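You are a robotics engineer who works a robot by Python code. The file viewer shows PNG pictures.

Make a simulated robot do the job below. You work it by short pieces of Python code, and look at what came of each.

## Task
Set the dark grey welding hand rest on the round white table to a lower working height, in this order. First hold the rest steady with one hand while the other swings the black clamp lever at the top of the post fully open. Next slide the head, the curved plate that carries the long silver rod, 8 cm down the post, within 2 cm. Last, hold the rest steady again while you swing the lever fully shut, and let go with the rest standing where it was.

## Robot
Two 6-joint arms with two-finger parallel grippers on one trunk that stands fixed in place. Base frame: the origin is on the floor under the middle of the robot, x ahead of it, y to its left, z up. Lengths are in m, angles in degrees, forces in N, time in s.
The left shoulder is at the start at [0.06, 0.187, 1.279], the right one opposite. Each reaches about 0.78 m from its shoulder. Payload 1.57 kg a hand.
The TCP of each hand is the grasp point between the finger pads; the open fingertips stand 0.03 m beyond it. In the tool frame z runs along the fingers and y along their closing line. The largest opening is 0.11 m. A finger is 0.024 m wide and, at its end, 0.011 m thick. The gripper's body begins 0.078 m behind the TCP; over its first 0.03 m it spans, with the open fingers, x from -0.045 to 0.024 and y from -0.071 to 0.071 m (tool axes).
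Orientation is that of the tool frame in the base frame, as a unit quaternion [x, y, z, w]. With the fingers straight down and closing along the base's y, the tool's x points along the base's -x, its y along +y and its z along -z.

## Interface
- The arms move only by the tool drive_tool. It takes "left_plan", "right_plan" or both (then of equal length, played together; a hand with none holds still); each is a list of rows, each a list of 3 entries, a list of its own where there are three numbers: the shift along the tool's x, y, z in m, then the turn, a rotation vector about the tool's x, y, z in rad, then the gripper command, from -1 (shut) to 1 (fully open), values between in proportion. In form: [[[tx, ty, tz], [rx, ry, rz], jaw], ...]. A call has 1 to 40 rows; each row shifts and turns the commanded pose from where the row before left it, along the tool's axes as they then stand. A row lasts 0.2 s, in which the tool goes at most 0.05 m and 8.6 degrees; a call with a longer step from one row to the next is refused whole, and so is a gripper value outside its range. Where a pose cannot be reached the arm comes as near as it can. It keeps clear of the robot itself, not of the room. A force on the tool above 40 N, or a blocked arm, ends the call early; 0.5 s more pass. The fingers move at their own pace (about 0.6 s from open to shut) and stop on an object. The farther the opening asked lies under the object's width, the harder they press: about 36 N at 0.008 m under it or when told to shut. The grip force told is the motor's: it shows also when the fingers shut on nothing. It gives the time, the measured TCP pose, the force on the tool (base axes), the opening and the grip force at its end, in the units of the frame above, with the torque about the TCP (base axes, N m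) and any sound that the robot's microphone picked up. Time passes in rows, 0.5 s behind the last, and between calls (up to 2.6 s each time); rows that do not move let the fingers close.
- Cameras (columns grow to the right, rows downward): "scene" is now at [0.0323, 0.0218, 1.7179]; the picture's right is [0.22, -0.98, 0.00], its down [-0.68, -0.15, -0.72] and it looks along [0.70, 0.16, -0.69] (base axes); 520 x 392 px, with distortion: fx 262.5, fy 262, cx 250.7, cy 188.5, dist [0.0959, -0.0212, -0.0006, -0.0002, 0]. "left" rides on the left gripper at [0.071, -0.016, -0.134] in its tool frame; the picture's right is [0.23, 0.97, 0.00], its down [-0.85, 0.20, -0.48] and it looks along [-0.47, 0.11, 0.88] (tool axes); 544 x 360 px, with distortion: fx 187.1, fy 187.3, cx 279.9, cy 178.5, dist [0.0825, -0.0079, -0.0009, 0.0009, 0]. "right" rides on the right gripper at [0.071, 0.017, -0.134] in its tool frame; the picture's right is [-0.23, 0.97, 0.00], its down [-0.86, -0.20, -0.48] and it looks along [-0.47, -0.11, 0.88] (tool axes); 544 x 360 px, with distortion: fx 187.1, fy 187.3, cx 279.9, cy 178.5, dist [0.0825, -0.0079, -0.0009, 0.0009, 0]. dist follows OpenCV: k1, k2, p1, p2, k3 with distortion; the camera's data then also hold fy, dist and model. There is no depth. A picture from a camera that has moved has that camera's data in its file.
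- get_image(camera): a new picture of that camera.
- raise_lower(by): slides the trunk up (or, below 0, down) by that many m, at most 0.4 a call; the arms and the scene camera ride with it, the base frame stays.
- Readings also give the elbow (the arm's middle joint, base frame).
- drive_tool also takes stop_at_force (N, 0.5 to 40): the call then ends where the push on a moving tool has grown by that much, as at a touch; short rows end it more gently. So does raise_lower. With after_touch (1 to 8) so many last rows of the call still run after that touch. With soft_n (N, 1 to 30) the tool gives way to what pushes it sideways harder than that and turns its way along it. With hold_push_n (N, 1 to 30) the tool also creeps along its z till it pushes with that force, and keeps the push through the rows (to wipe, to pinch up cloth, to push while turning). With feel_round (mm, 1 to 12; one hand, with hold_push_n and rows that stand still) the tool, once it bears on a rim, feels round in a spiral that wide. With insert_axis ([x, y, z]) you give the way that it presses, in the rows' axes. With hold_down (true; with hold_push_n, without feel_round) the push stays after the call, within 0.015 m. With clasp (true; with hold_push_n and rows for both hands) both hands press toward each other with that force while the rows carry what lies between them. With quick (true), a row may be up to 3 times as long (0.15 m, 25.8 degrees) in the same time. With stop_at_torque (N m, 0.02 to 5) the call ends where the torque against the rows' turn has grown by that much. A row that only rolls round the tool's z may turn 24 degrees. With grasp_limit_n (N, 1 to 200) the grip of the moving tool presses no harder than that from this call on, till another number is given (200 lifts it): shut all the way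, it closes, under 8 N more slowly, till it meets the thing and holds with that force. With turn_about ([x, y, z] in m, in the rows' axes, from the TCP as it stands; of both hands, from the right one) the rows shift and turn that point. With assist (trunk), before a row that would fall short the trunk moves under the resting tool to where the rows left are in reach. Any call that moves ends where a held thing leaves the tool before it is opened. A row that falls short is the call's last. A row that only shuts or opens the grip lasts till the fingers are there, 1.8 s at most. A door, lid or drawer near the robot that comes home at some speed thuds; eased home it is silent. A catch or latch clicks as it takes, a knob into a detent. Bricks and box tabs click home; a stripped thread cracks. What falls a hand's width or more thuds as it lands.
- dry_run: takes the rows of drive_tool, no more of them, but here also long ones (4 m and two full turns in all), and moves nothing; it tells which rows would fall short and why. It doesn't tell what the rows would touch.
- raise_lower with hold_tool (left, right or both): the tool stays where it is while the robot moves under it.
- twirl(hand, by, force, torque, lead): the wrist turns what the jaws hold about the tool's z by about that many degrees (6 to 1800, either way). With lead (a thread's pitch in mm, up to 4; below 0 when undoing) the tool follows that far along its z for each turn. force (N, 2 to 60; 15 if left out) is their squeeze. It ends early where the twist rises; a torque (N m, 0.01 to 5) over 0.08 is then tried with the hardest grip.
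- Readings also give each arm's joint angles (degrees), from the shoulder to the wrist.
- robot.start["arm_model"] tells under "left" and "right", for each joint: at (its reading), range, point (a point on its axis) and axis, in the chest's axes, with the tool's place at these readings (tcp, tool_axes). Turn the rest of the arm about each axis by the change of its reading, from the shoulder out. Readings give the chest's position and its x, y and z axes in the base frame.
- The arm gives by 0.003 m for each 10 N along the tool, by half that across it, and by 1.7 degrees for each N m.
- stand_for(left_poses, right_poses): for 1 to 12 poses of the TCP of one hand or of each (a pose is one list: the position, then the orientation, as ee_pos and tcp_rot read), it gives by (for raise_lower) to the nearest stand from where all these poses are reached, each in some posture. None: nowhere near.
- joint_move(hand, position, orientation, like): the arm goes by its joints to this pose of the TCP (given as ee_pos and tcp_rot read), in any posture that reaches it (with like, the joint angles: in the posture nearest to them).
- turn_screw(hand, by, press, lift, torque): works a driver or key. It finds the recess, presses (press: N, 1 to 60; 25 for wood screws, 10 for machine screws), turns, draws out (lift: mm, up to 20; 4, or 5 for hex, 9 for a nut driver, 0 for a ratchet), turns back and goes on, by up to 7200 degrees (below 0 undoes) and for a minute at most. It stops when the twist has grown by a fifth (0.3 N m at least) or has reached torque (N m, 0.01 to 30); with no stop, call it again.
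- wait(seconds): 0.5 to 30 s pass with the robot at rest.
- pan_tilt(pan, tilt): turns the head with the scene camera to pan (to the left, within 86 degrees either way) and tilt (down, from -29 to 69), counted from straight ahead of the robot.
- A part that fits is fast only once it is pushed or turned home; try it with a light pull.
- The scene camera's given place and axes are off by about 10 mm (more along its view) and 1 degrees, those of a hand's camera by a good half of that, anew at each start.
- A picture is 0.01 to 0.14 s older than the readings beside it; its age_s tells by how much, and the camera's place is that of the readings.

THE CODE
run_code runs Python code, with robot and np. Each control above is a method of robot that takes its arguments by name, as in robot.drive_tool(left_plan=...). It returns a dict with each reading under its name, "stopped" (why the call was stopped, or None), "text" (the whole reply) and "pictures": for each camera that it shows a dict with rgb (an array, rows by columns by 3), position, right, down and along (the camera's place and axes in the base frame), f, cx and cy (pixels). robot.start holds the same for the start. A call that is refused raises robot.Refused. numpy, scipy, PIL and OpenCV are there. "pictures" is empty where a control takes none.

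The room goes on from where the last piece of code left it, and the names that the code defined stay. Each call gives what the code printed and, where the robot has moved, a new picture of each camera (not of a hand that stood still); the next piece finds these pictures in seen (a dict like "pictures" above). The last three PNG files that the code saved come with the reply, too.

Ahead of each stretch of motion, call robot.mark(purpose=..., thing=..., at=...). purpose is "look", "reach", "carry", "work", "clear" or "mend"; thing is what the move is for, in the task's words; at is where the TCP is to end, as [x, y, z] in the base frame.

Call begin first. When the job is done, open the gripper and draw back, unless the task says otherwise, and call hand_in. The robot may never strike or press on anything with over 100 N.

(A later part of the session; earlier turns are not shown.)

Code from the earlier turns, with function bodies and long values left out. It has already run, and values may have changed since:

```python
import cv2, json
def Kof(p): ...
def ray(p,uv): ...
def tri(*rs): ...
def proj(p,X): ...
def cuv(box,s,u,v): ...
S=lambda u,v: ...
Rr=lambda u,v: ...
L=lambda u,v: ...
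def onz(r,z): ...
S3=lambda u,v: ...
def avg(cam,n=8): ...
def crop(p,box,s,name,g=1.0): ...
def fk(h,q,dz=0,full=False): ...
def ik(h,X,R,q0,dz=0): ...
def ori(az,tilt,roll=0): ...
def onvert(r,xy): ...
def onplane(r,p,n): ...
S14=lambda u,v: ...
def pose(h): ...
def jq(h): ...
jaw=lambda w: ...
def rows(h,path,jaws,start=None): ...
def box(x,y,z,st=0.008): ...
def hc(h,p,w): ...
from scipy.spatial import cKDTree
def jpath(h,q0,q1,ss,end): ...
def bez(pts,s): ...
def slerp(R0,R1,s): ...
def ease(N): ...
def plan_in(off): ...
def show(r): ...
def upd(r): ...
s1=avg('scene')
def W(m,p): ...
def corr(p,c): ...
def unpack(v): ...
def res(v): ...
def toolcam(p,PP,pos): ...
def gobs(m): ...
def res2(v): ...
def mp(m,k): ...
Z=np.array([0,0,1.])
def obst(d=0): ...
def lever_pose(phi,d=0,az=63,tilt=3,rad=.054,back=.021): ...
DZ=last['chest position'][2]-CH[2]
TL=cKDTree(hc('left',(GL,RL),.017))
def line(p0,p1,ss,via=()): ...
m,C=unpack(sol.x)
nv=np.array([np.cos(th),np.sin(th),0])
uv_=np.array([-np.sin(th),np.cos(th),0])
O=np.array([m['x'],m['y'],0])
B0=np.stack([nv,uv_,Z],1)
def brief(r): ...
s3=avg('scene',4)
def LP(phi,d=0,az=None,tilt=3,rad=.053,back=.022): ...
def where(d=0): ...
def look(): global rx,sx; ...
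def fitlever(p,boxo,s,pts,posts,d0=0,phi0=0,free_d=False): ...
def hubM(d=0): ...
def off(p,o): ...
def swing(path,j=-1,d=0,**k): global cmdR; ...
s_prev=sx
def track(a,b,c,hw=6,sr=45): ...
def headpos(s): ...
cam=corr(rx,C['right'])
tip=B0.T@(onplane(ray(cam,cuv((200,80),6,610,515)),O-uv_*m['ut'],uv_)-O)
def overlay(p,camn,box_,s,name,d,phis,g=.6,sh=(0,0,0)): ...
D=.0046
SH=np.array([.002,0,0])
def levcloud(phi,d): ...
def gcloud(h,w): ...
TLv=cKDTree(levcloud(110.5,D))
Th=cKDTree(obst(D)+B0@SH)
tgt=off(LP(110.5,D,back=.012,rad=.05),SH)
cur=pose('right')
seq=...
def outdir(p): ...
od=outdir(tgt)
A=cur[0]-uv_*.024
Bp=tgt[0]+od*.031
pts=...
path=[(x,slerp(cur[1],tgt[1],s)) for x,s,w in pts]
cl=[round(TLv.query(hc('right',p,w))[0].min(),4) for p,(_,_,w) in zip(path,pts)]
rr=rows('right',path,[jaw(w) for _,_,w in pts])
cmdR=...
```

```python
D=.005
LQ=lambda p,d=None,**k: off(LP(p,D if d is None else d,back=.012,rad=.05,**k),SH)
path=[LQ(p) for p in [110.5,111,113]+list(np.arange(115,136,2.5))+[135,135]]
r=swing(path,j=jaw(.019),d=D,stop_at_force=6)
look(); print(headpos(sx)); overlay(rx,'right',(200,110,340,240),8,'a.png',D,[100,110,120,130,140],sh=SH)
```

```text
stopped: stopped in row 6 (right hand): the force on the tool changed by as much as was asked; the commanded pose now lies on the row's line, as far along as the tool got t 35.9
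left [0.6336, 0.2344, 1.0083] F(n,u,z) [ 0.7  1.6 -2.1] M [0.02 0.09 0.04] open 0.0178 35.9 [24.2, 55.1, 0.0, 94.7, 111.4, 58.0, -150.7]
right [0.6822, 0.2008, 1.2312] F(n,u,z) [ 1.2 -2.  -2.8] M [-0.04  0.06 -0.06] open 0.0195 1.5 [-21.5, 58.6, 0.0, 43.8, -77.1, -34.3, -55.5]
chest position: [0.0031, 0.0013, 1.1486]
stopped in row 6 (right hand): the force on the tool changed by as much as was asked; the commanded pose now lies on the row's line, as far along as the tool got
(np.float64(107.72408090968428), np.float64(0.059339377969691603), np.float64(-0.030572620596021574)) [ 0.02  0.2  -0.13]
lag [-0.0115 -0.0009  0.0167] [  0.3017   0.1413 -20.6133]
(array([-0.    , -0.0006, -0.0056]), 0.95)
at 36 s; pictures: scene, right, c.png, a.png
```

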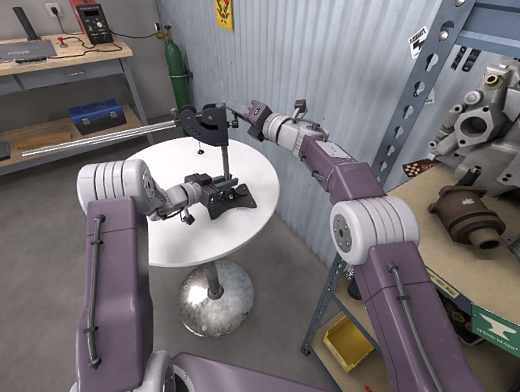

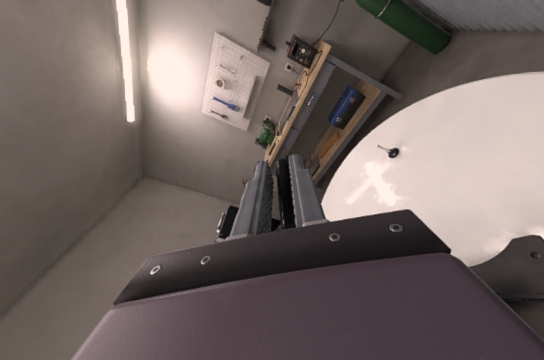

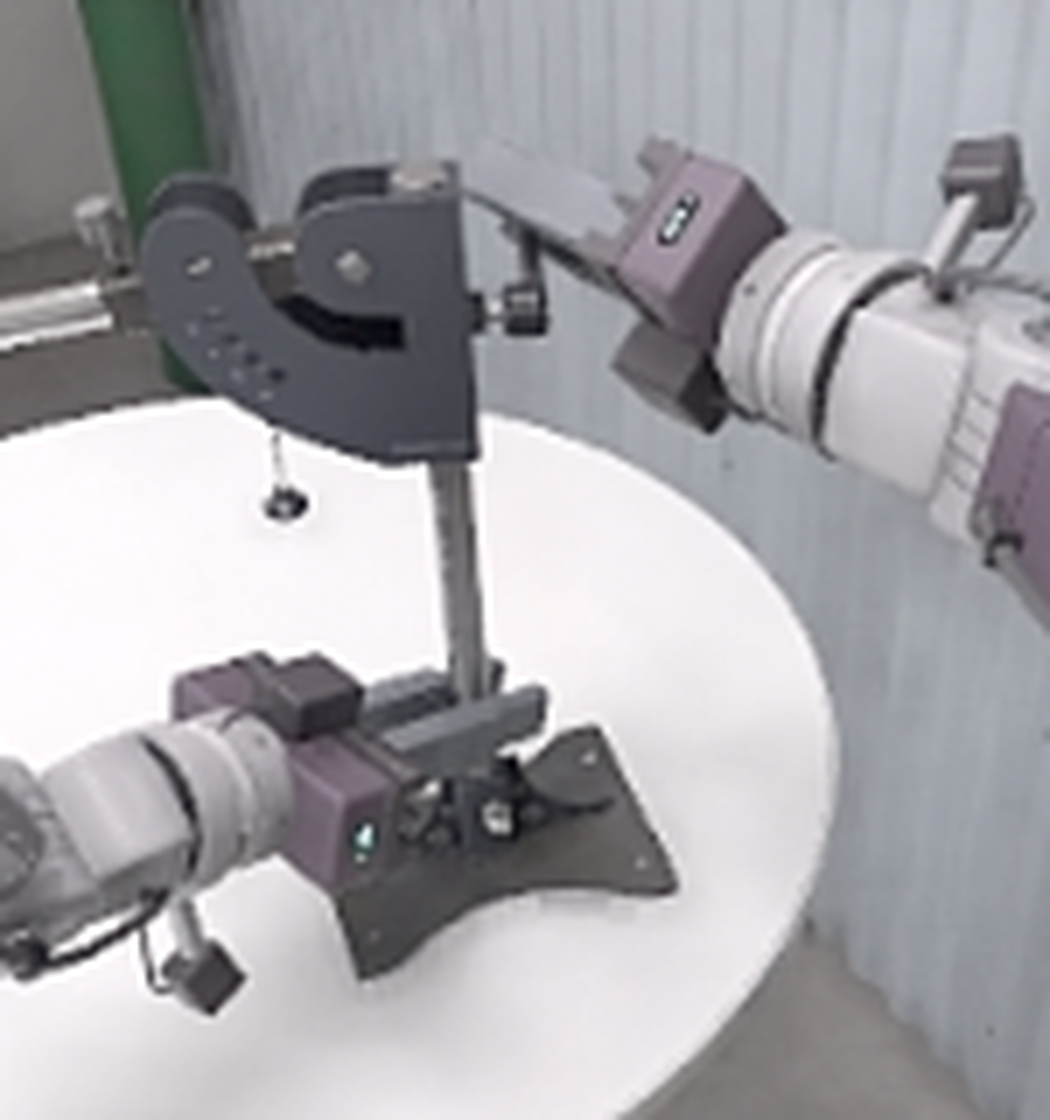

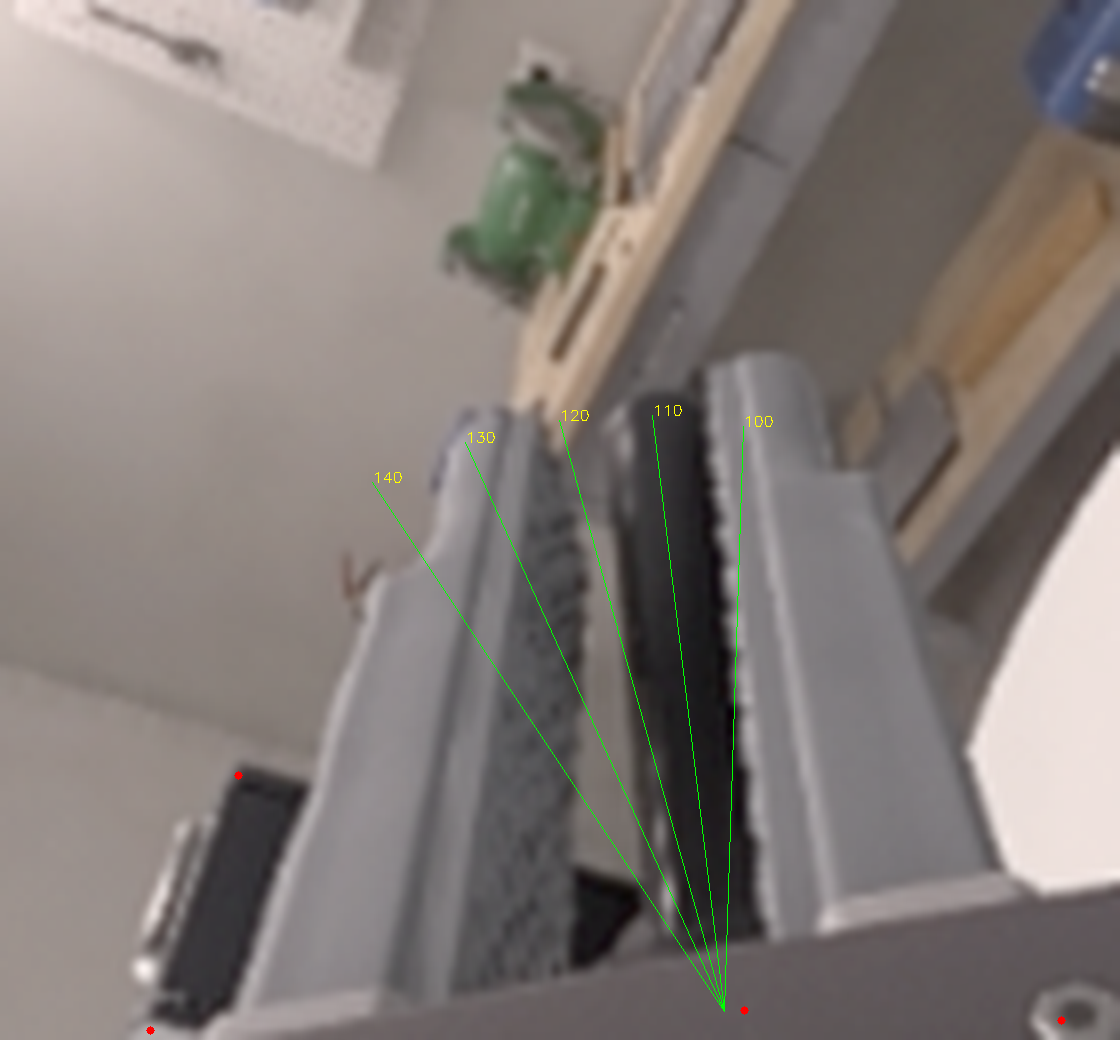

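```python
path=[LQ(p) for p in [114.5,116,117.5,117.5,117.5,117.5]]
r=swing(path,j=jaw(.019),d=D,stop_at_force=16)
look(); print(headpos(sx)); overlay(rx,'right',(200,110,340,240),8,'a.png',D,[100,110,120,130,140],sh=SH)
```

```text
stopped: None t 37.4
left [0.6327, 0.2345, 1.0077] F(n,u,z) [-3.8  0.1 -0.1] M [-0.13 -0.09 -0.11] open 0.0178 35.6 [24.3, 55.1, 0.0, 94.7, 111.1, 58.5, -150.7]
right [0.6801, 0.1998, 1.2319] F(n,u,z) [ 2.7  0.5 -8.9] M [-0.08  0.19  0.  ] open 0.02 4.6 [-21.4, 57.7, 0.0, 45.3, -76.5, -34.4, -59.4]
chest position: [0.0034, 0.0018, 1.1486]
(np.float64(109.02603697756413), np.float64(0.057395863765728944), np.float64(-0.031020827409477023)) [-0.03  0.58  0.04]
lag [-0.0002 -0.0005  0.0037] [ 0.5006  0.1036 -0.4981]
(array([-0.    ,  0.001 , -0.0055]), 0.95)
at 37 s; pictures: scene, right, c.png, a.png
```

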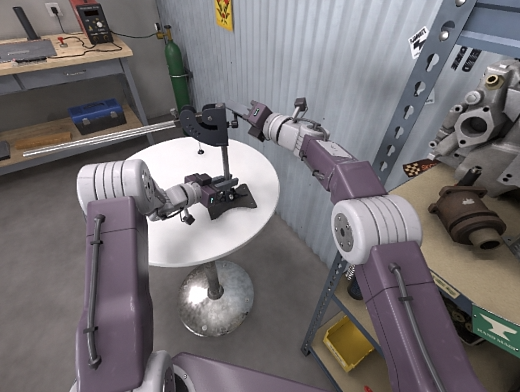

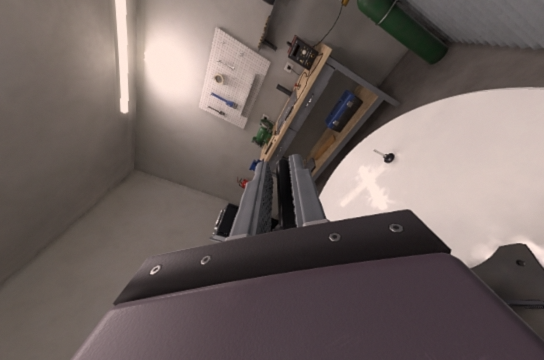

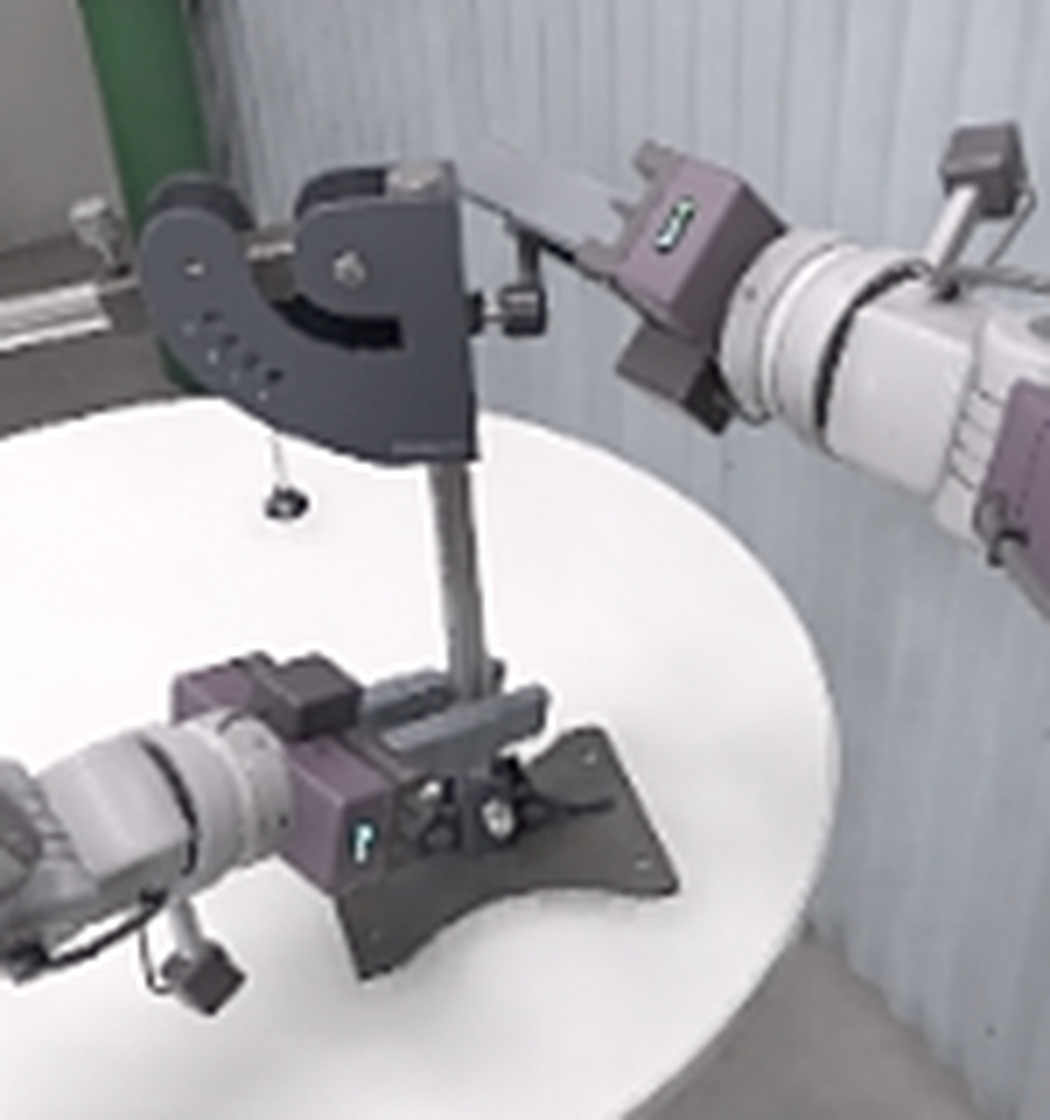

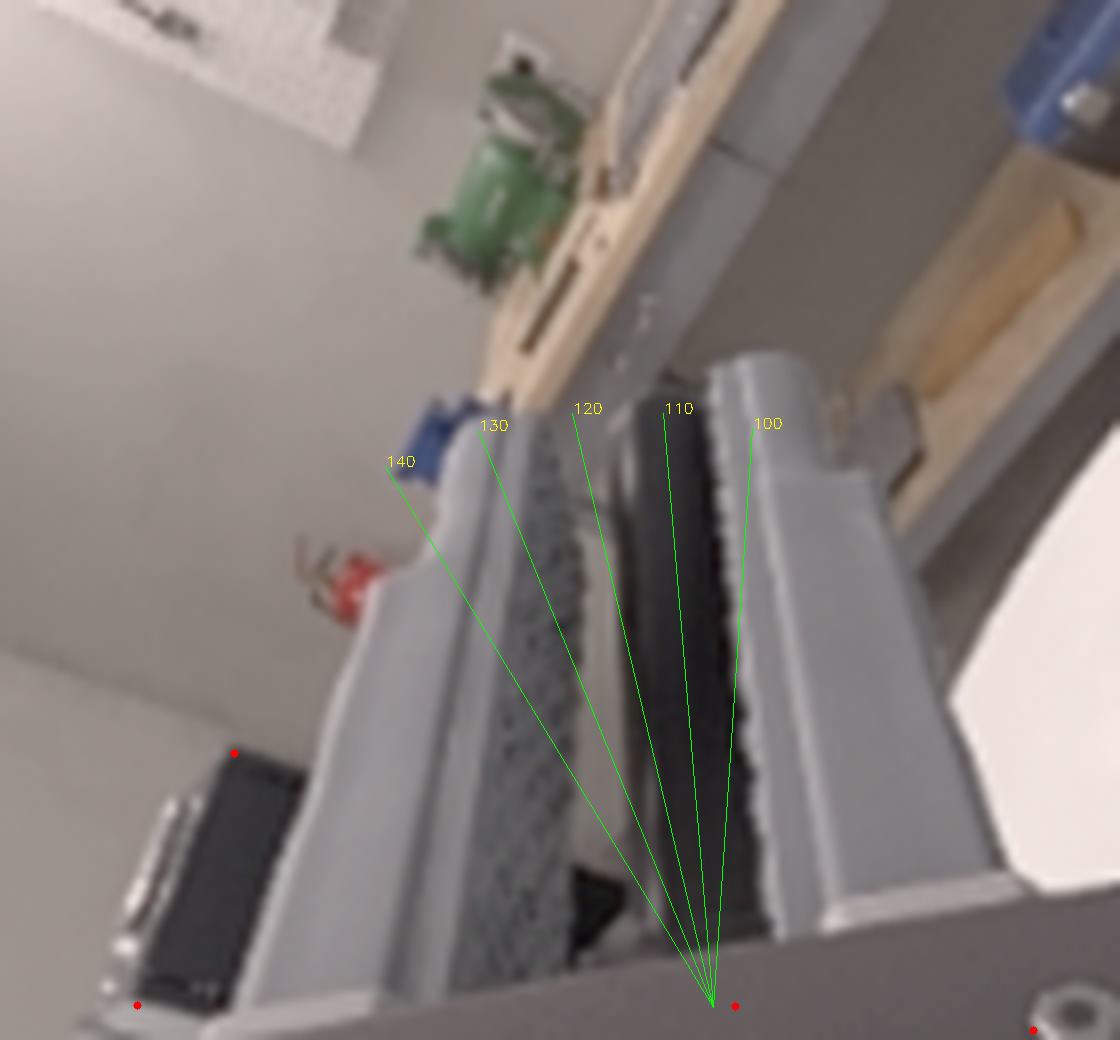

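```python
D=.0055
TLv=cKDTree(levcloud(109,D)); Th=cKDTree(obst(D)+B0@SH)
Rp=ori(52,3,-90); cpt=O+B0@(SH+[-.011,.024,0]); ztop=m['zt']-D
top=cpt-Rp[:,2]*.012; top[2]=ztop+.015+.011+.008
c0=LQ(109); od=outdir(c0); X,R=pose('right')
P1=c0[0]+od*.032
path=[(c0[0]+od*.002,slerp(cmdR[1],c0[1],.7)),(c0[0]+od*.012,c0[1]),(c0[0]+od*.024,c0[1])]
for s in np.linspace(0,1,11): path.append((bez([P1,P1+od*.012+Z*.045-nv*.02,top-uv_*.05+Z*.03,top],1-(1-s)**1.3),slerp(c0[1],Rp,s)))
for p in path: print((B0.T@(p[0]-O)).round(3),round(TLv.query(hc('right',p,.03))[0].min(),4),round(Th.query(hc('right',p,.03))[0].min(),4))
low=(top-Z*.08,Rp); print('left clearance',TL.query(hc('right',low,.03))[0].min(), ik('right',*low,jq('right'),DZ))
rr=rows('right',path,jaw(.03),cmdR); print(robot.dry_run(right_plan=rr)['text'])
```

```text
[ 0.04  -0.047  1.229] 0.0061 0.0159
[ 0.038 -0.057  1.234] 0.0068 0.0247
[ 0.036 -0.069  1.239] 0.008 0.0328
[ 0.035 -0.077  1.242] 0.0127 0.0382
[ 0.026 -0.079  1.261] 0.0166 0.0369
[ 0.017 -0.075  1.277] 0.0202 0.0378
[ 0.009 -0.066  1.29 ] 0.0299 0.0335
[ 0.001 -0.055  1.299] 0.0415 0.0231
[-0.006 -0.042  1.305] 0.0508 0.0138
[-0.011 -0.028  1.308] 0.0559 0.0093
[-0.015 -0.015  1.308] 0.0575 0.0096
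[-0.017 -0.002  1.306] 0.0556 0.009
[-0.018  0.009  1.302] 0.0516 0.0056
[-0.019  0.017  1.298] 0.0495 0.0033
left clearance 0.07420659188143644 (array([-31.0561,  46.6828,  71.7606, -41.878 , -32.319 , -53.9948]), np.float64(4.073202112733731e-06))
every row is in reach
at 37 s; pictures: scene
```

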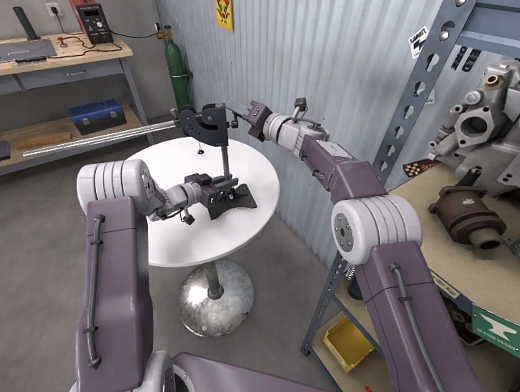

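```python
path=[(x+Z*.003*np.clip((i-3)/5,0,1),R_) for i,(x,R_) in enumerate(path)]
robot.mark(purpose='reach',thing='head of the welding hand rest',at=path[-1][0].tolist())
r=upd(robot.drive_tool(right_plan=rows('right',path,jaw(.03),cmdR))); brief(r); cmdR=path[-1]
print('lag',B0.T@(cmdR[0]-pose('right')[0]))
look(); print(headpos(sx)); overlay(rx,'right',(220,100,400,260),6,'a.png',D,[110],sh=SH); overlay(sx,'scene',(175,70,285,165),10,'c.png',D,[110],sh=SH)
```

```text
stopped: None t 41.4
left [0.6331, 0.234, 1.0073] F(n,u,z) [-1.5 -1.7 -3.4] M [ 0.04 -0.02 -0.01] open 0.0178 35.9 [24.0, 55.2, 0.0, 94.5, 111.5, 57.8, -150.6]
right [0.6086, 0.2427, 1.301] F(n,u,z) [0.6 0.2 0. ] M [ 0.02 -0.01 -0.01] open 0.03 0.1 [-31.0, 40.3, 0.0, 63.9, -63.5, -23.6, -29.7]
chest position: [0.0021, 0.0012, 1.1486]
lag [ 0.0017  0.0016 -0.0003]
(array([-0.    ,  0.0001, -0.0078]), 0.73)
at 41 s; pictures: scene, right, a.png, c.png
```

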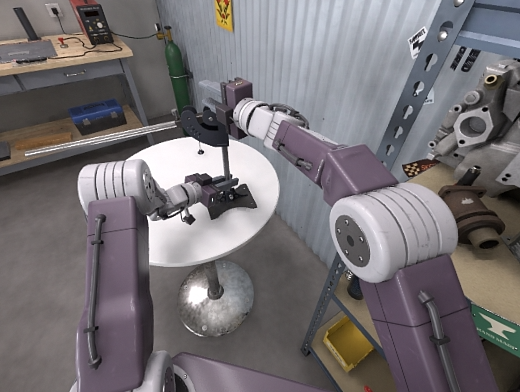

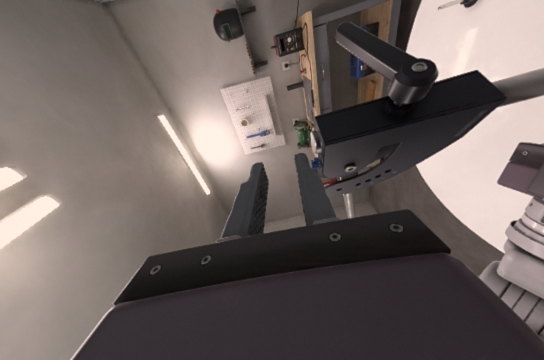

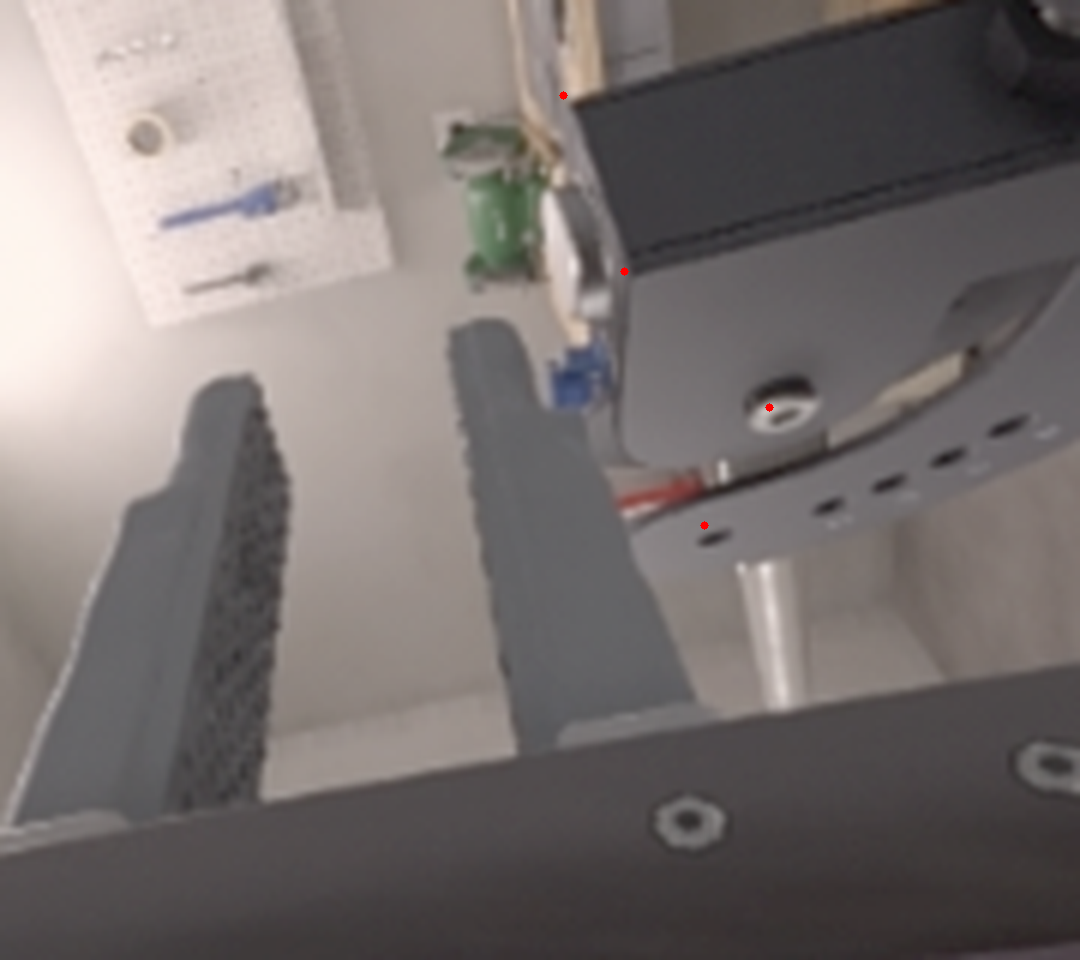

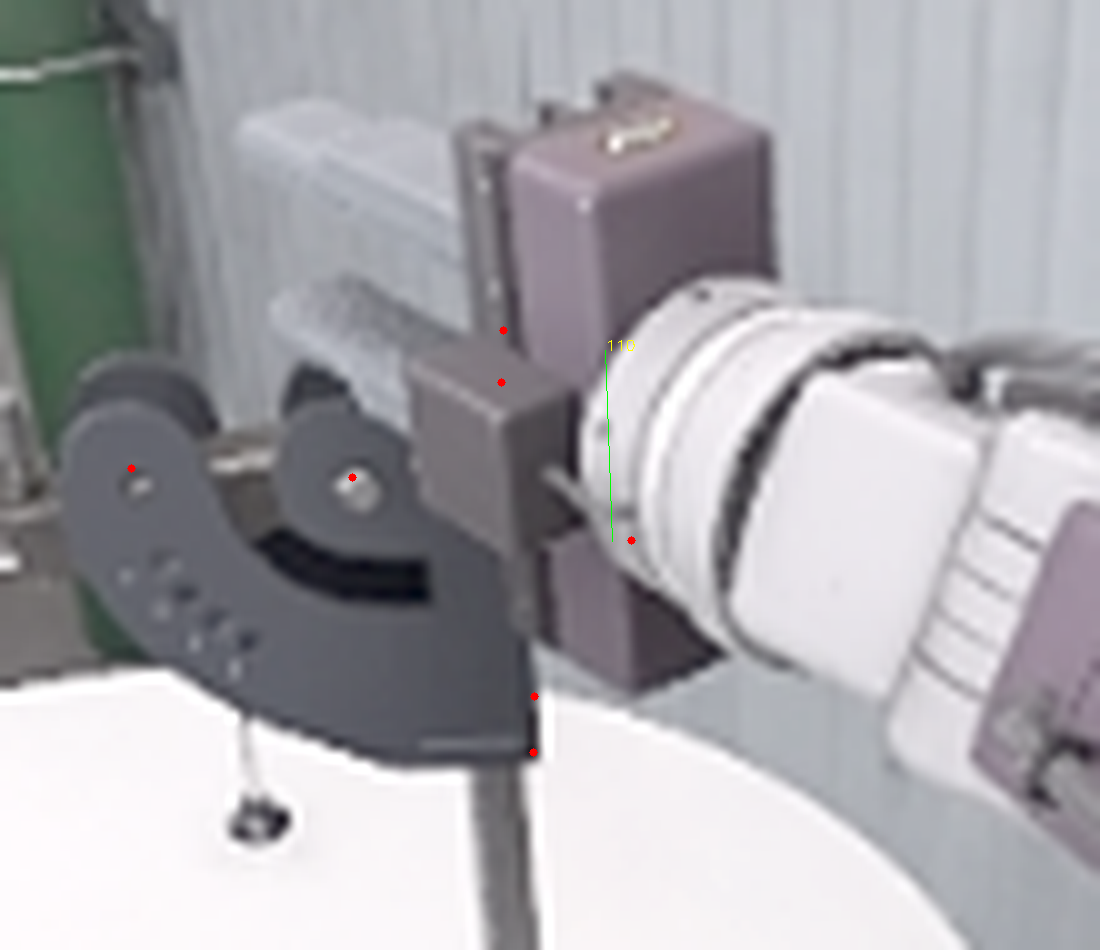

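```python
r_open=rx
path=[off(cmdR,[.001*min(1,s*8),.0015*min(1,s*8),-.083*s]) for s in np.linspace(0,1,18)[1:]]; path+=[path[-1]]*2
robot.mark(purpose='work',thing='head of the welding hand rest',at=path[-1][0].tolist())
r=upd(robot.drive_tool(right_plan=rows('right',path,jaw(.03),cmdR),stop_at_force=25)); brief(r); cmdR=path[-1] if not r['stopped'] else pose('right')
print('lag',B0.T@(cmdR[0]-pose('right')[0]))
def headpos(s):
    c=cuv((170,90),9,300,270); uv,v=track(s1,s,c,9)
    f=lambda s_,uv: B0.T@(onplane(ray(corr(s_,C['scene']),uv),O-nv*.014,nv)-O)
    return (f(s,uv)-f(s1,c)).round(4),round(v,2)
look(); print(headpos(sx)); overlay(rx,'right',(200,0,544,240),4,'a.png',.076,[110],sh=SH); overlay(sx,'scene',(165,85,285,215),8,'c.png',.076,[110],sh=SH)
```

```text
stopped: None t 45.3
left [0.6331, 0.234, 1.0073] F(n,u,z) [-1.3 -1.8 -2.5] M [ 0.14  0.28 -0.02] open 0.0178 35.9 [24.0, 55.2, 0.0, 94.6, 111.5, 57.8, -150.6]
right [0.6091, 0.2459, 1.2165] F(n,u,z) [ 0.3 -0.1  0. ] M [ 0.01 -0.   -0.03] open 0.03 0.1 [-31.2, 45.7, 0.0, 73.3, -41.1, -32.7, -54.9]
chest position: [0.0022, 0.0012, 1.1486]
lag [0.0014 0.0001 0.0012]
(array([-0.    , -0.0246, -0.0207]), 0.64)
at 45 s; pictures: scene, right, a.png, c.png
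```

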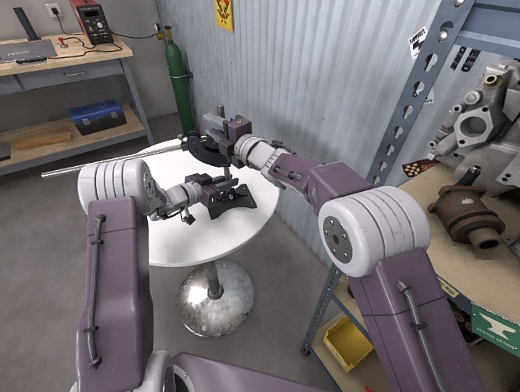

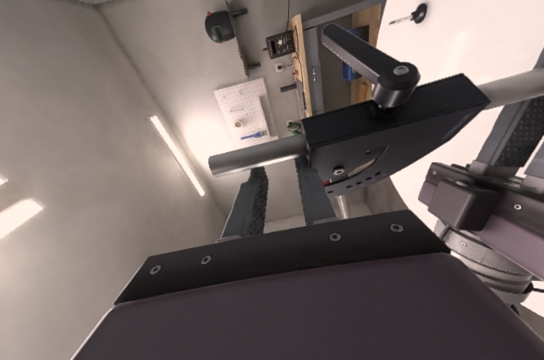

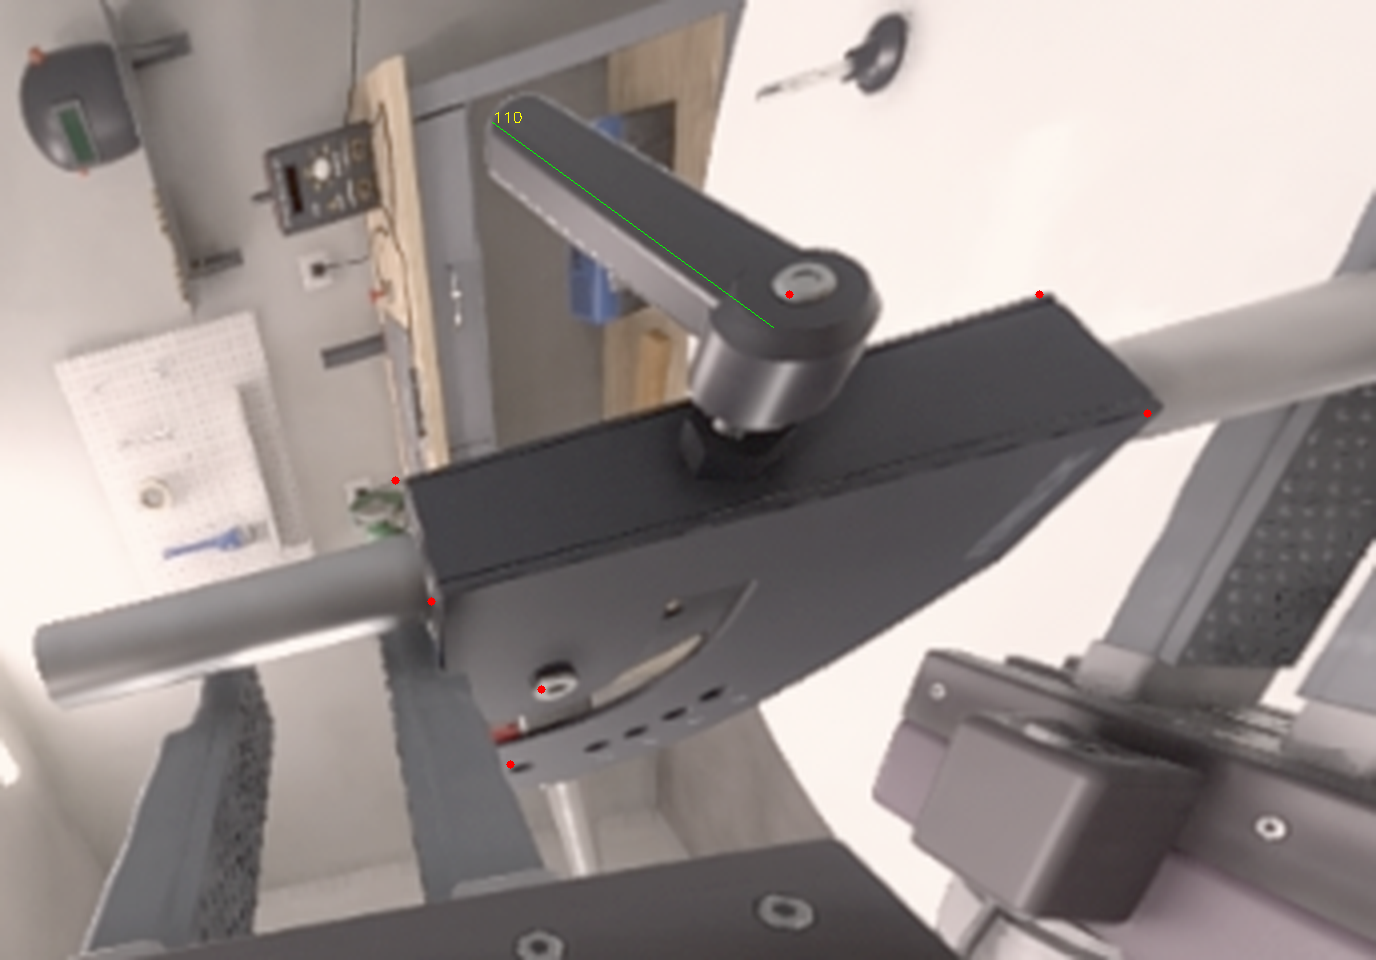

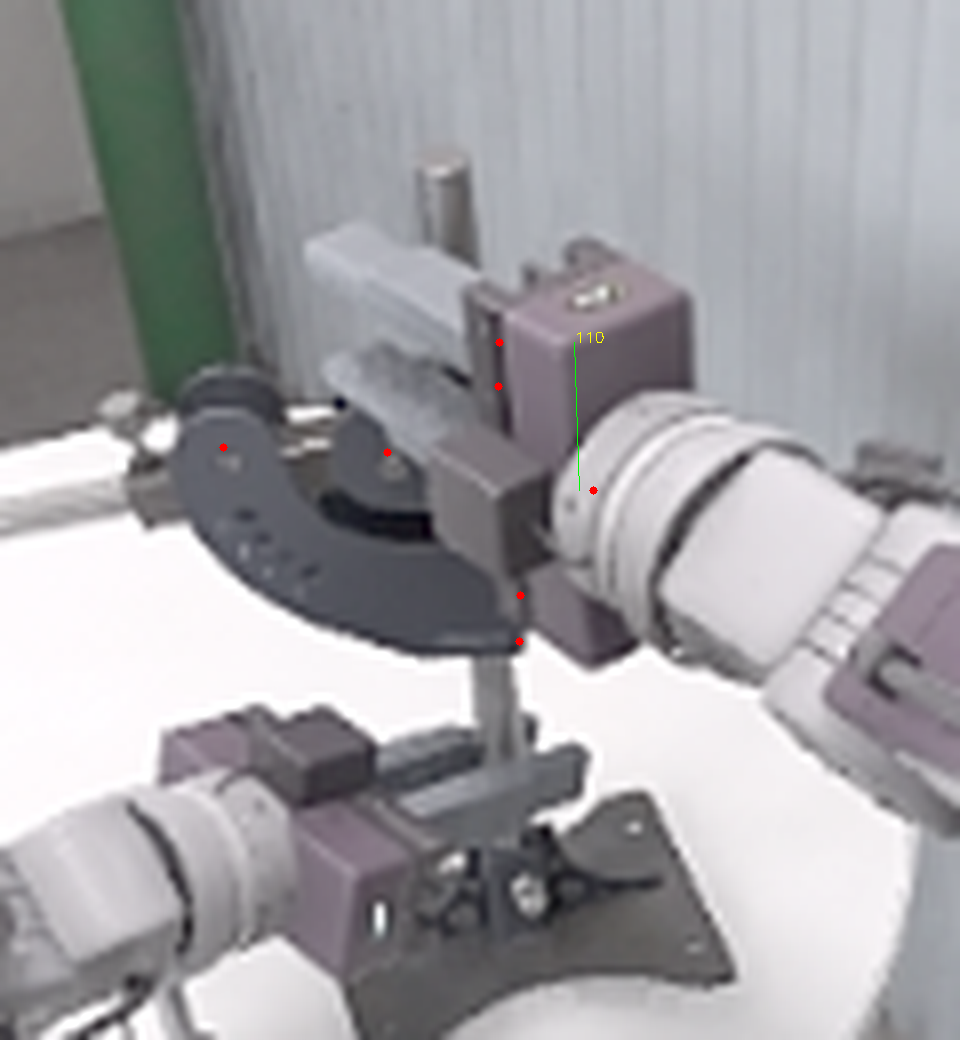

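```python
fitlever(rx,(200,0),4,dict(ft=(408,480),nt=(443,598),fb=(1050,294),nb=(1162,407),hub=(805,281),piv=(555,688),hole=(519,767),tip=(508,132)),[(1360,335),(1150,385),(60,665),(400,583)],d0=.078,phi0=110)
cam=corr(rx,C['right']); print('post top',onvert(ray(cam,cuv((200,0),4,46,667)),(O+B0@SH)[:2]))
cam=corr(sx,C['scene']); print('scene nb',B0.T@(onplane(ray(cam,cuv((165,85),8,522,650)),O-nv*.012,nv)-O),m['zb'])
D=.080; SH=np.array([.002,-.0005,0])
TLv=cKDTree(levcloud(109,D)); Th=cKDTree(obst(D)+B0@SH)
def LS(p,**k): return off(LP(p,D,back=np.interp(p,[20,100],[.018,.014]),rad=.051,tilt=4,**k),SH)
tgt=LS(109); od=outdir(tgt); X0=cmdR[0]; zt_=cmdR[1][:,2]
P1=tgt[0]+od*.026
path=[(bez([X0,X0-zt_*.055+Z*.012,P1+od*.03-nv*.085,P1+od*.022,P1],s),slerp(cmdR[1],tgt[1],np.clip((s-.2)/.7,0,1))) for s in np.linspace(0,1,12)[1:]]
path+=[(tgt[0]+od*o,tgt[1]) for o in (.015,.005,0)]
for p in path: print((B0.T@(p[0]-O)).round(3),round(TLv.query(hc('right',p,.032))[0].min(),4),round(Th.query(hc('right',p,.032))[0].min(),4),round(TL.query(hc('right',p,.032))[0].min(),4))
rr=rows('right',path,jaw(.03),cmdR); print(robot.dry_run(right_plan=rr)['text'])
q=jq('right')
for ph in range(110,-20,-10):
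    p=LS(ph); q,e=ik('right',*p,q,DZ); print(ph,q.round(),round(e,2),round(Th.query(hc('right',p,.016))[0].min(),4),round(TL.query(hc('right',p,.016))[0].min(),4))
```

```text
shift [ 0.0021  0.0007 -0.0007] rot [0.2 0.2 2. ] lever 111.6 d 0.07800026060851184 rms 0.91
post top [0.6351 0.2336 1.2689]
scene nb [-0.012  -0.0136  1.0805] 1.1606179791317441
[-0.031  0.004  1.22 ] 0.0473 0.0004 0.0809
[-0.039 -0.013  1.218] 0.0442 0.0007 0.0883
[-0.042 -0.031  1.213] 0.039 0.0057 0.0954
[-0.039 -0.049  1.206] 0.0321 0.0138 0.1035
[-0.032 -0.063  1.198] 0.0225 0.0251 0.1137
[-0.021 -0.075  1.191] 0.0174 0.0319 0.1247
[-0.008 -0.082  1.184] 0.0207 0.0359 0.1286
[ 0.007 -0.086  1.178] 0.0217 0.036 0.1302
[ 0.02  -0.085  1.174] 0.0214 0.036 0.1314
[ 0.03 -0.08  1.17] 0.0168 0.0361 0.1306
[ 0.035 -0.073  1.167] 0.0113 0.0339 0.1249
[ 0.037 -0.062  1.161] 0.0077 0.0265 0.1146
[ 0.039 -0.052  1.157] 0.0077 0.0199 0.1056
[ 0.039 -0.047  1.154] 0.0077 0.0151 0.1013
every row is in reach
110 [-21.  65.  47. -65. -38. -66.] 0.0 0.0187 0.1018
100 [-21.  67.  46. -65. -38. -53.] 0.0 0.0232 0.093
90 [-21.  68.  45. -64. -38. -39.] 0.0 0.0291 0.0841
80 [-21.  69.  46. -63. -39. -25.] 0.0 0.0269 0.0794
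70 [-21.  69.  47. -62. -40. -12.] 0.0 0.0219 0.0641
60 [-21.  69.  49. -61. -42.  -1.] 0.0 0.0173 0.0537
50 [-20.  69.  51. -60. -43.   8.] 0.0 0.013 0.0484
40 [-20.  68.  54. -59. -45.  16.] 0.0 0.0086 0.0475
30 [-20.  68.  57. -58. -47.  22.] 0.0 0.0042 0.0493
20 [-20.  66.  61. -57. -49.  27.] 0.0 0.0008 0.0516
10 [-19.  65.  64. -56. -51.  33.] 0.0 0.0015 0.0539
0 [-19.  64.  68. -55. -52.  38.] 0.0 0.0023 0.053
-10 [-19.  62.  72. -54. -53.  43.] 0.0 0.0028 0.0539
at 45 s; pictures: scene
```

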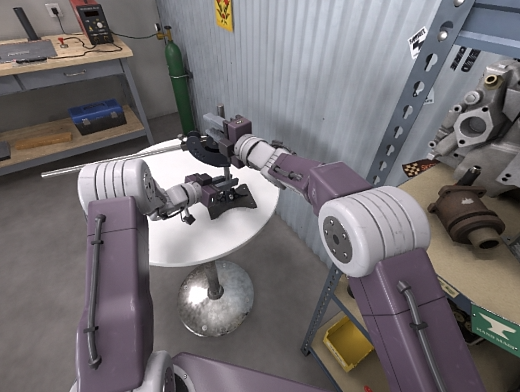

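```python
SH=np.array([.003,.0005,0])
TLv=cKDTree(levcloud(109,D)); Th=cKDTree(obst(D)+B0@[.002,0,0])
def LS(p,**k): return off(LP(p,D,back=.019,rad=.051,tilt=4,**k),SH+[0,np.interp(p,[20,90],[-.001,.001]),0])
tgt=LS(109); od=outdir(tgt); P1=tgt[0]+od*.026; yb=cmdR[1][:,0]
X1=X0-zt_*.036+Z*.003-yb*.002
path=[(X0-zt_*.008+Z*.002,cmdR[1]),(X0-zt_*.021+Z*.003-yb*.001,cmdR[1]),(X1,cmdR[1])]
path+=[(bez([X1,X1-zt_*.04,P1+od*.03-nv*.075,P1+od*.022,P1],s),slerp(cmdR[1],tgt[1],np.clip(s/.9,0,1))) for s in np.linspace(0,1,10)[1:]]
path+=[(tgt[0]+od*o,tgt[1]) for o in (.015,.005,0)]
cl=np.array([[TLv.query(hc('right',p,.032))[0].min(),Th.query(hc('right',p,.032))[0].min()] for p in path]); print(cl.T)
rr=rows('right',path,jaw(.03),cmdR); t=robot.dry_run(right_plan=rr)['text']; print(t)
if 'every row' in t and cl[2:].min()>.004:
    robot.mark(purpose='reach',thing='black clamp lever',at=tgt[0].tolist())
    r=upd(robot.drive_tool(right_plan=rr)); brief(r); cmdR=tgt
    print('lag',B0.T@(cmdR[0]-pose('right')[0]))
    look(); overlay(rx,'right',(200,110,340,240),8,'a.png',D,[100,110,120],sh=SH); overlay(sx,'scene',(165,85,285,215),8,'c.png',D,[110],sh=SH)
```

```text
[[0.0464 0.0514 0.0529 0.0513 0.0464 0.0369 0.0248 0.0213 0.0254 0.0247
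  0.0206 0.013  0.0073 0.0073 0.0073]
 [0.0016 0.0033 0.0069 0.0144 0.0203 0.0261 0.0319 0.0353 0.0379 0.0371
  0.0363 0.0333 0.026  0.0194 0.0161]]
every row is in reach
stopped: None t 48.6
left [0.6331, 0.234, 1.0073] F(n,u,z) [ 0.5 -2.5 -4.3] M [ 0.02 -0.36  0.21] open 0.0178 36.1 [24.0, 55.1, 0.0, 94.7, 111.5, 57.7, -150.7]
right [0.6782, 0.1959, 1.1551] F(n,u,z) [ 0.9  1.  -0.7] M [ 0.03 -0.02 -0.01] open 0.03 0.1 [-21.0, 62.8, 0.0, 52.4, -62.1, -38.9, -68.7]
chest position: [0.0025, 0.0011, 1.1486]
lag [ 0.0022 -0.0002 -0.0003]
at 49 s; pictures: scene, right, a.png, c.png
```

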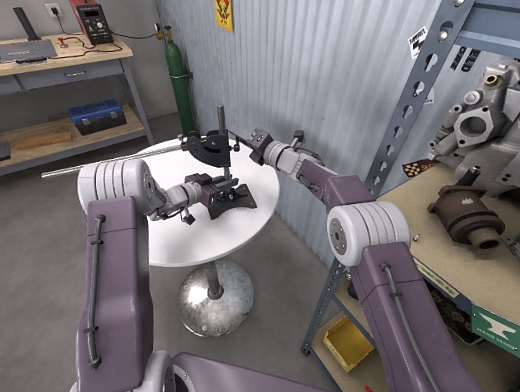

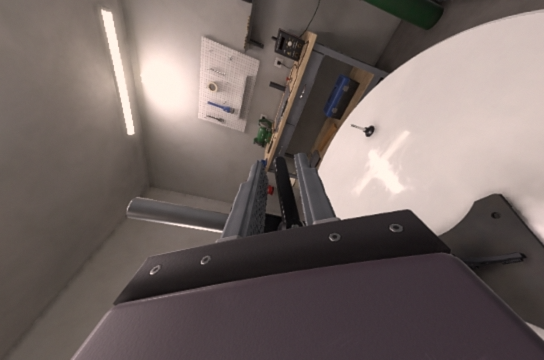

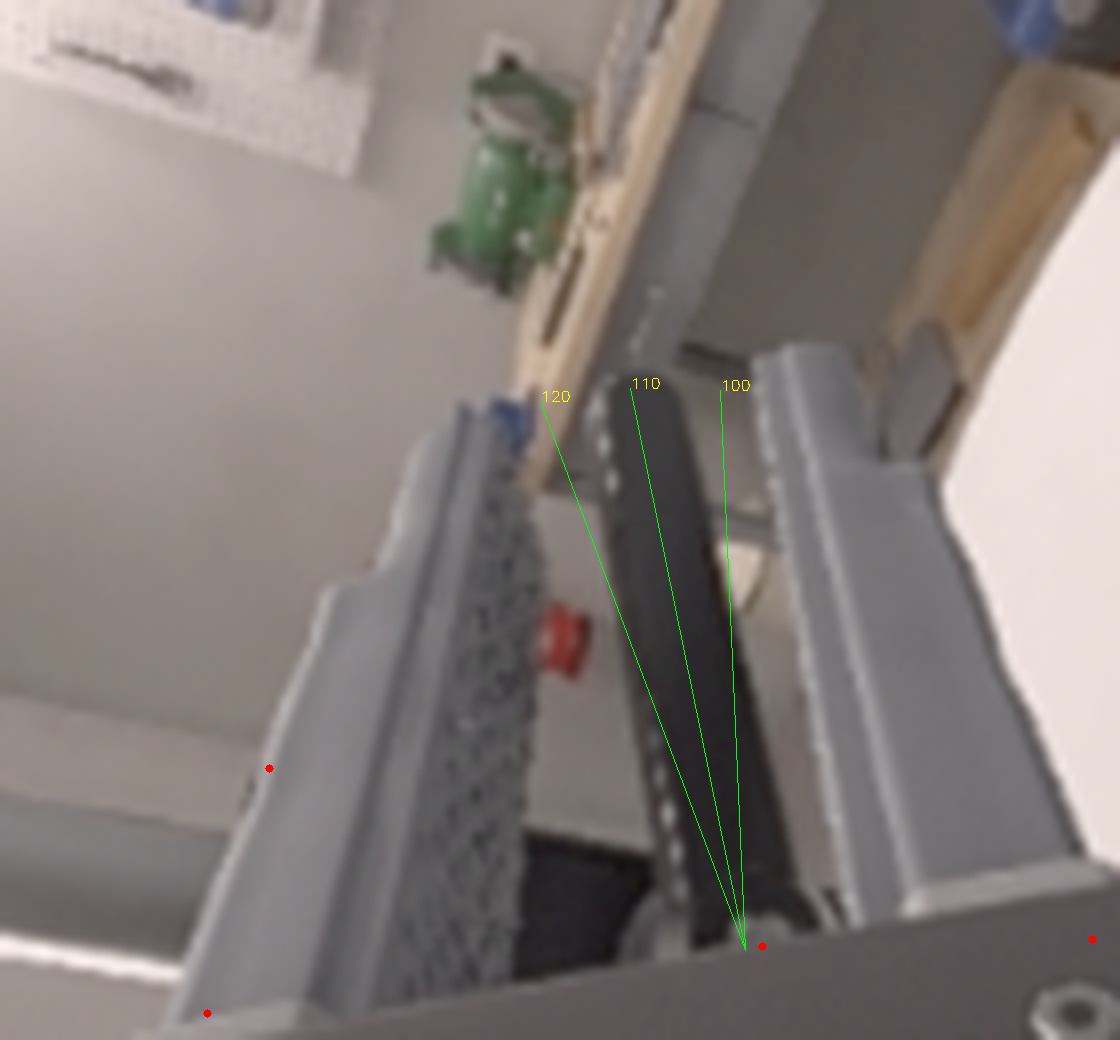

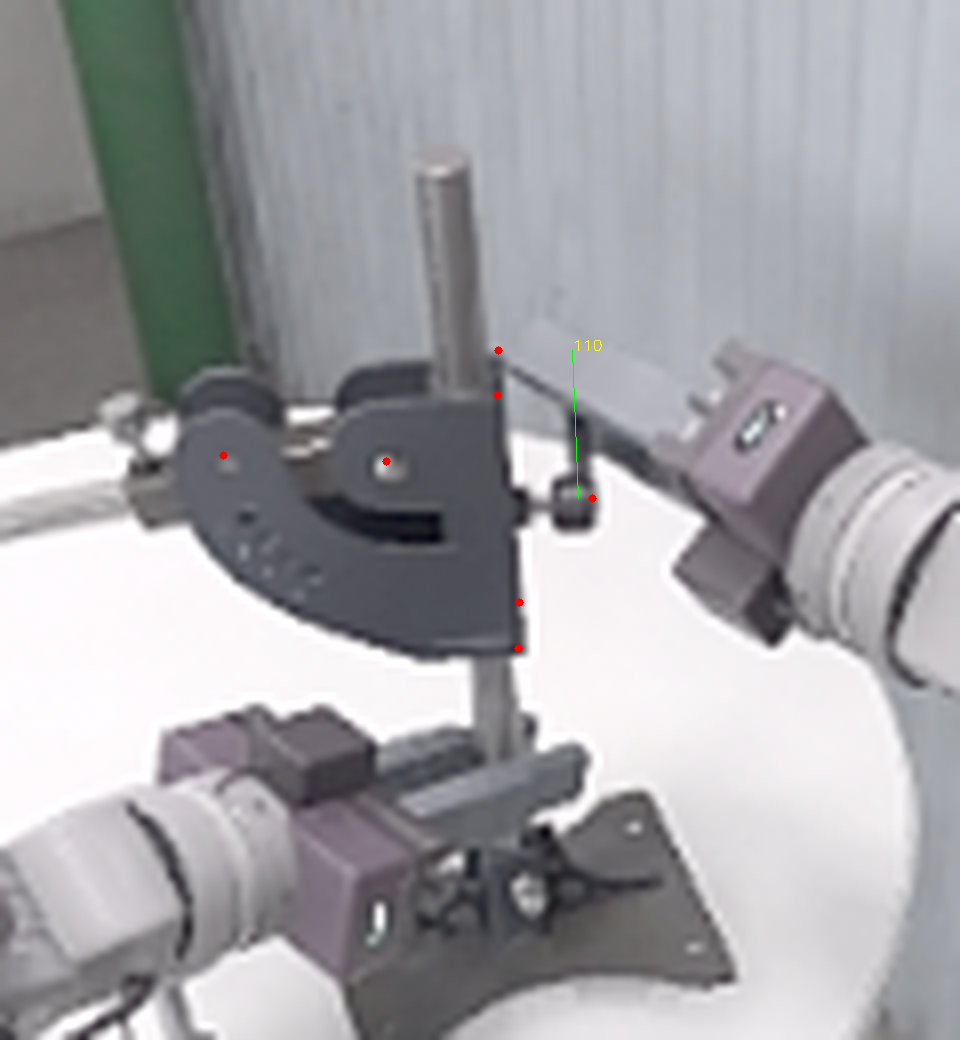

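```python
cmdR=off(tgt,[-.0012,0,0])
path=[LS(p) for p in [109,109,109,107,103,98,92,86,80,74,68,62,56,51,47,45,45,45]]
r=swing(path,j=-1,d=D)
look(); overlay(rx,'right',(220,100,400,250),7,'a.png',D,[35,45,55],sh=SH); overlay(sx,'scene',(165,85,285,215),8,'c.png',D,[45],sh=SH)
```

```text
Traceback (most recent call last):
  File "code40", line 4, in <module>
    r=swing(path,j=-1,d=D)
  File "code27", line 5, in swing
    r=upd(robot.drive_tool(right_plan=rows('right',path,j,cmdR),**k)); brief(r); print(where(d),hubM(d)); cmdR=path[-1]
          ~~~~~~~~~~~~~~~~^^^^^^^^^^^^^^^^^^^^^^^^^^^^^^^^^^^^^^^^^^
Refused: row 7 steps farther than a row can; nothing moved
at 49 s; pictures: scene
```

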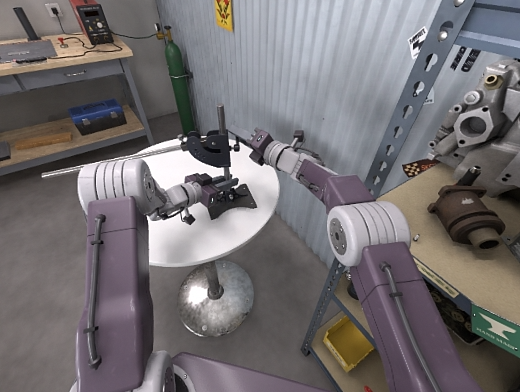

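```python
path=[LS(p) for p in [109,109,109,107]+list(np.linspace(103,45,14))+[45,45]]
r=swing(path,j=-1,d=D)
look(); overlay(rx,'right',(220,100,400,250),7,'a.png',D,[35,45,55],sh=SH); overlay(sx,'scene',(165,85,285,215),8,'c.png',D,[45],sh=SH)
```

```text
stopped: None t 52.7
left [0.6328, 0.2343, 1.0073] F(n,u,z) [-3.5 -1.4 -1.9] M [ 0.06 -0.14  0.09] open 0.0178 36.3 [24.0, 55.0, 0.0, 95.0, 111.5, 57.9, -150.9]
right [0.6713, 0.1931, 1.1014] F(n,u,z) [ 5.5  1.4 -0.2] M [-0.19 -0.06 -0.23] open 0.0153 21.8 [-20.4, 67.1, 0.0, 55.7, -57.6, -44.4, 9.9]
chest position: [0.004, 0.0014, 1.148]
(np.float64(49.57463736854876), np.float64(0.057233028821007226), np.float64(-0.03468135942855437)) [-0.14 -0.25 -0.13]
lag [-0.0021 -0.0012  0.0007] [-0.4396 -0.6692  0.1606]
at 53 s; pictures: scene, right, a.png, c.png
```

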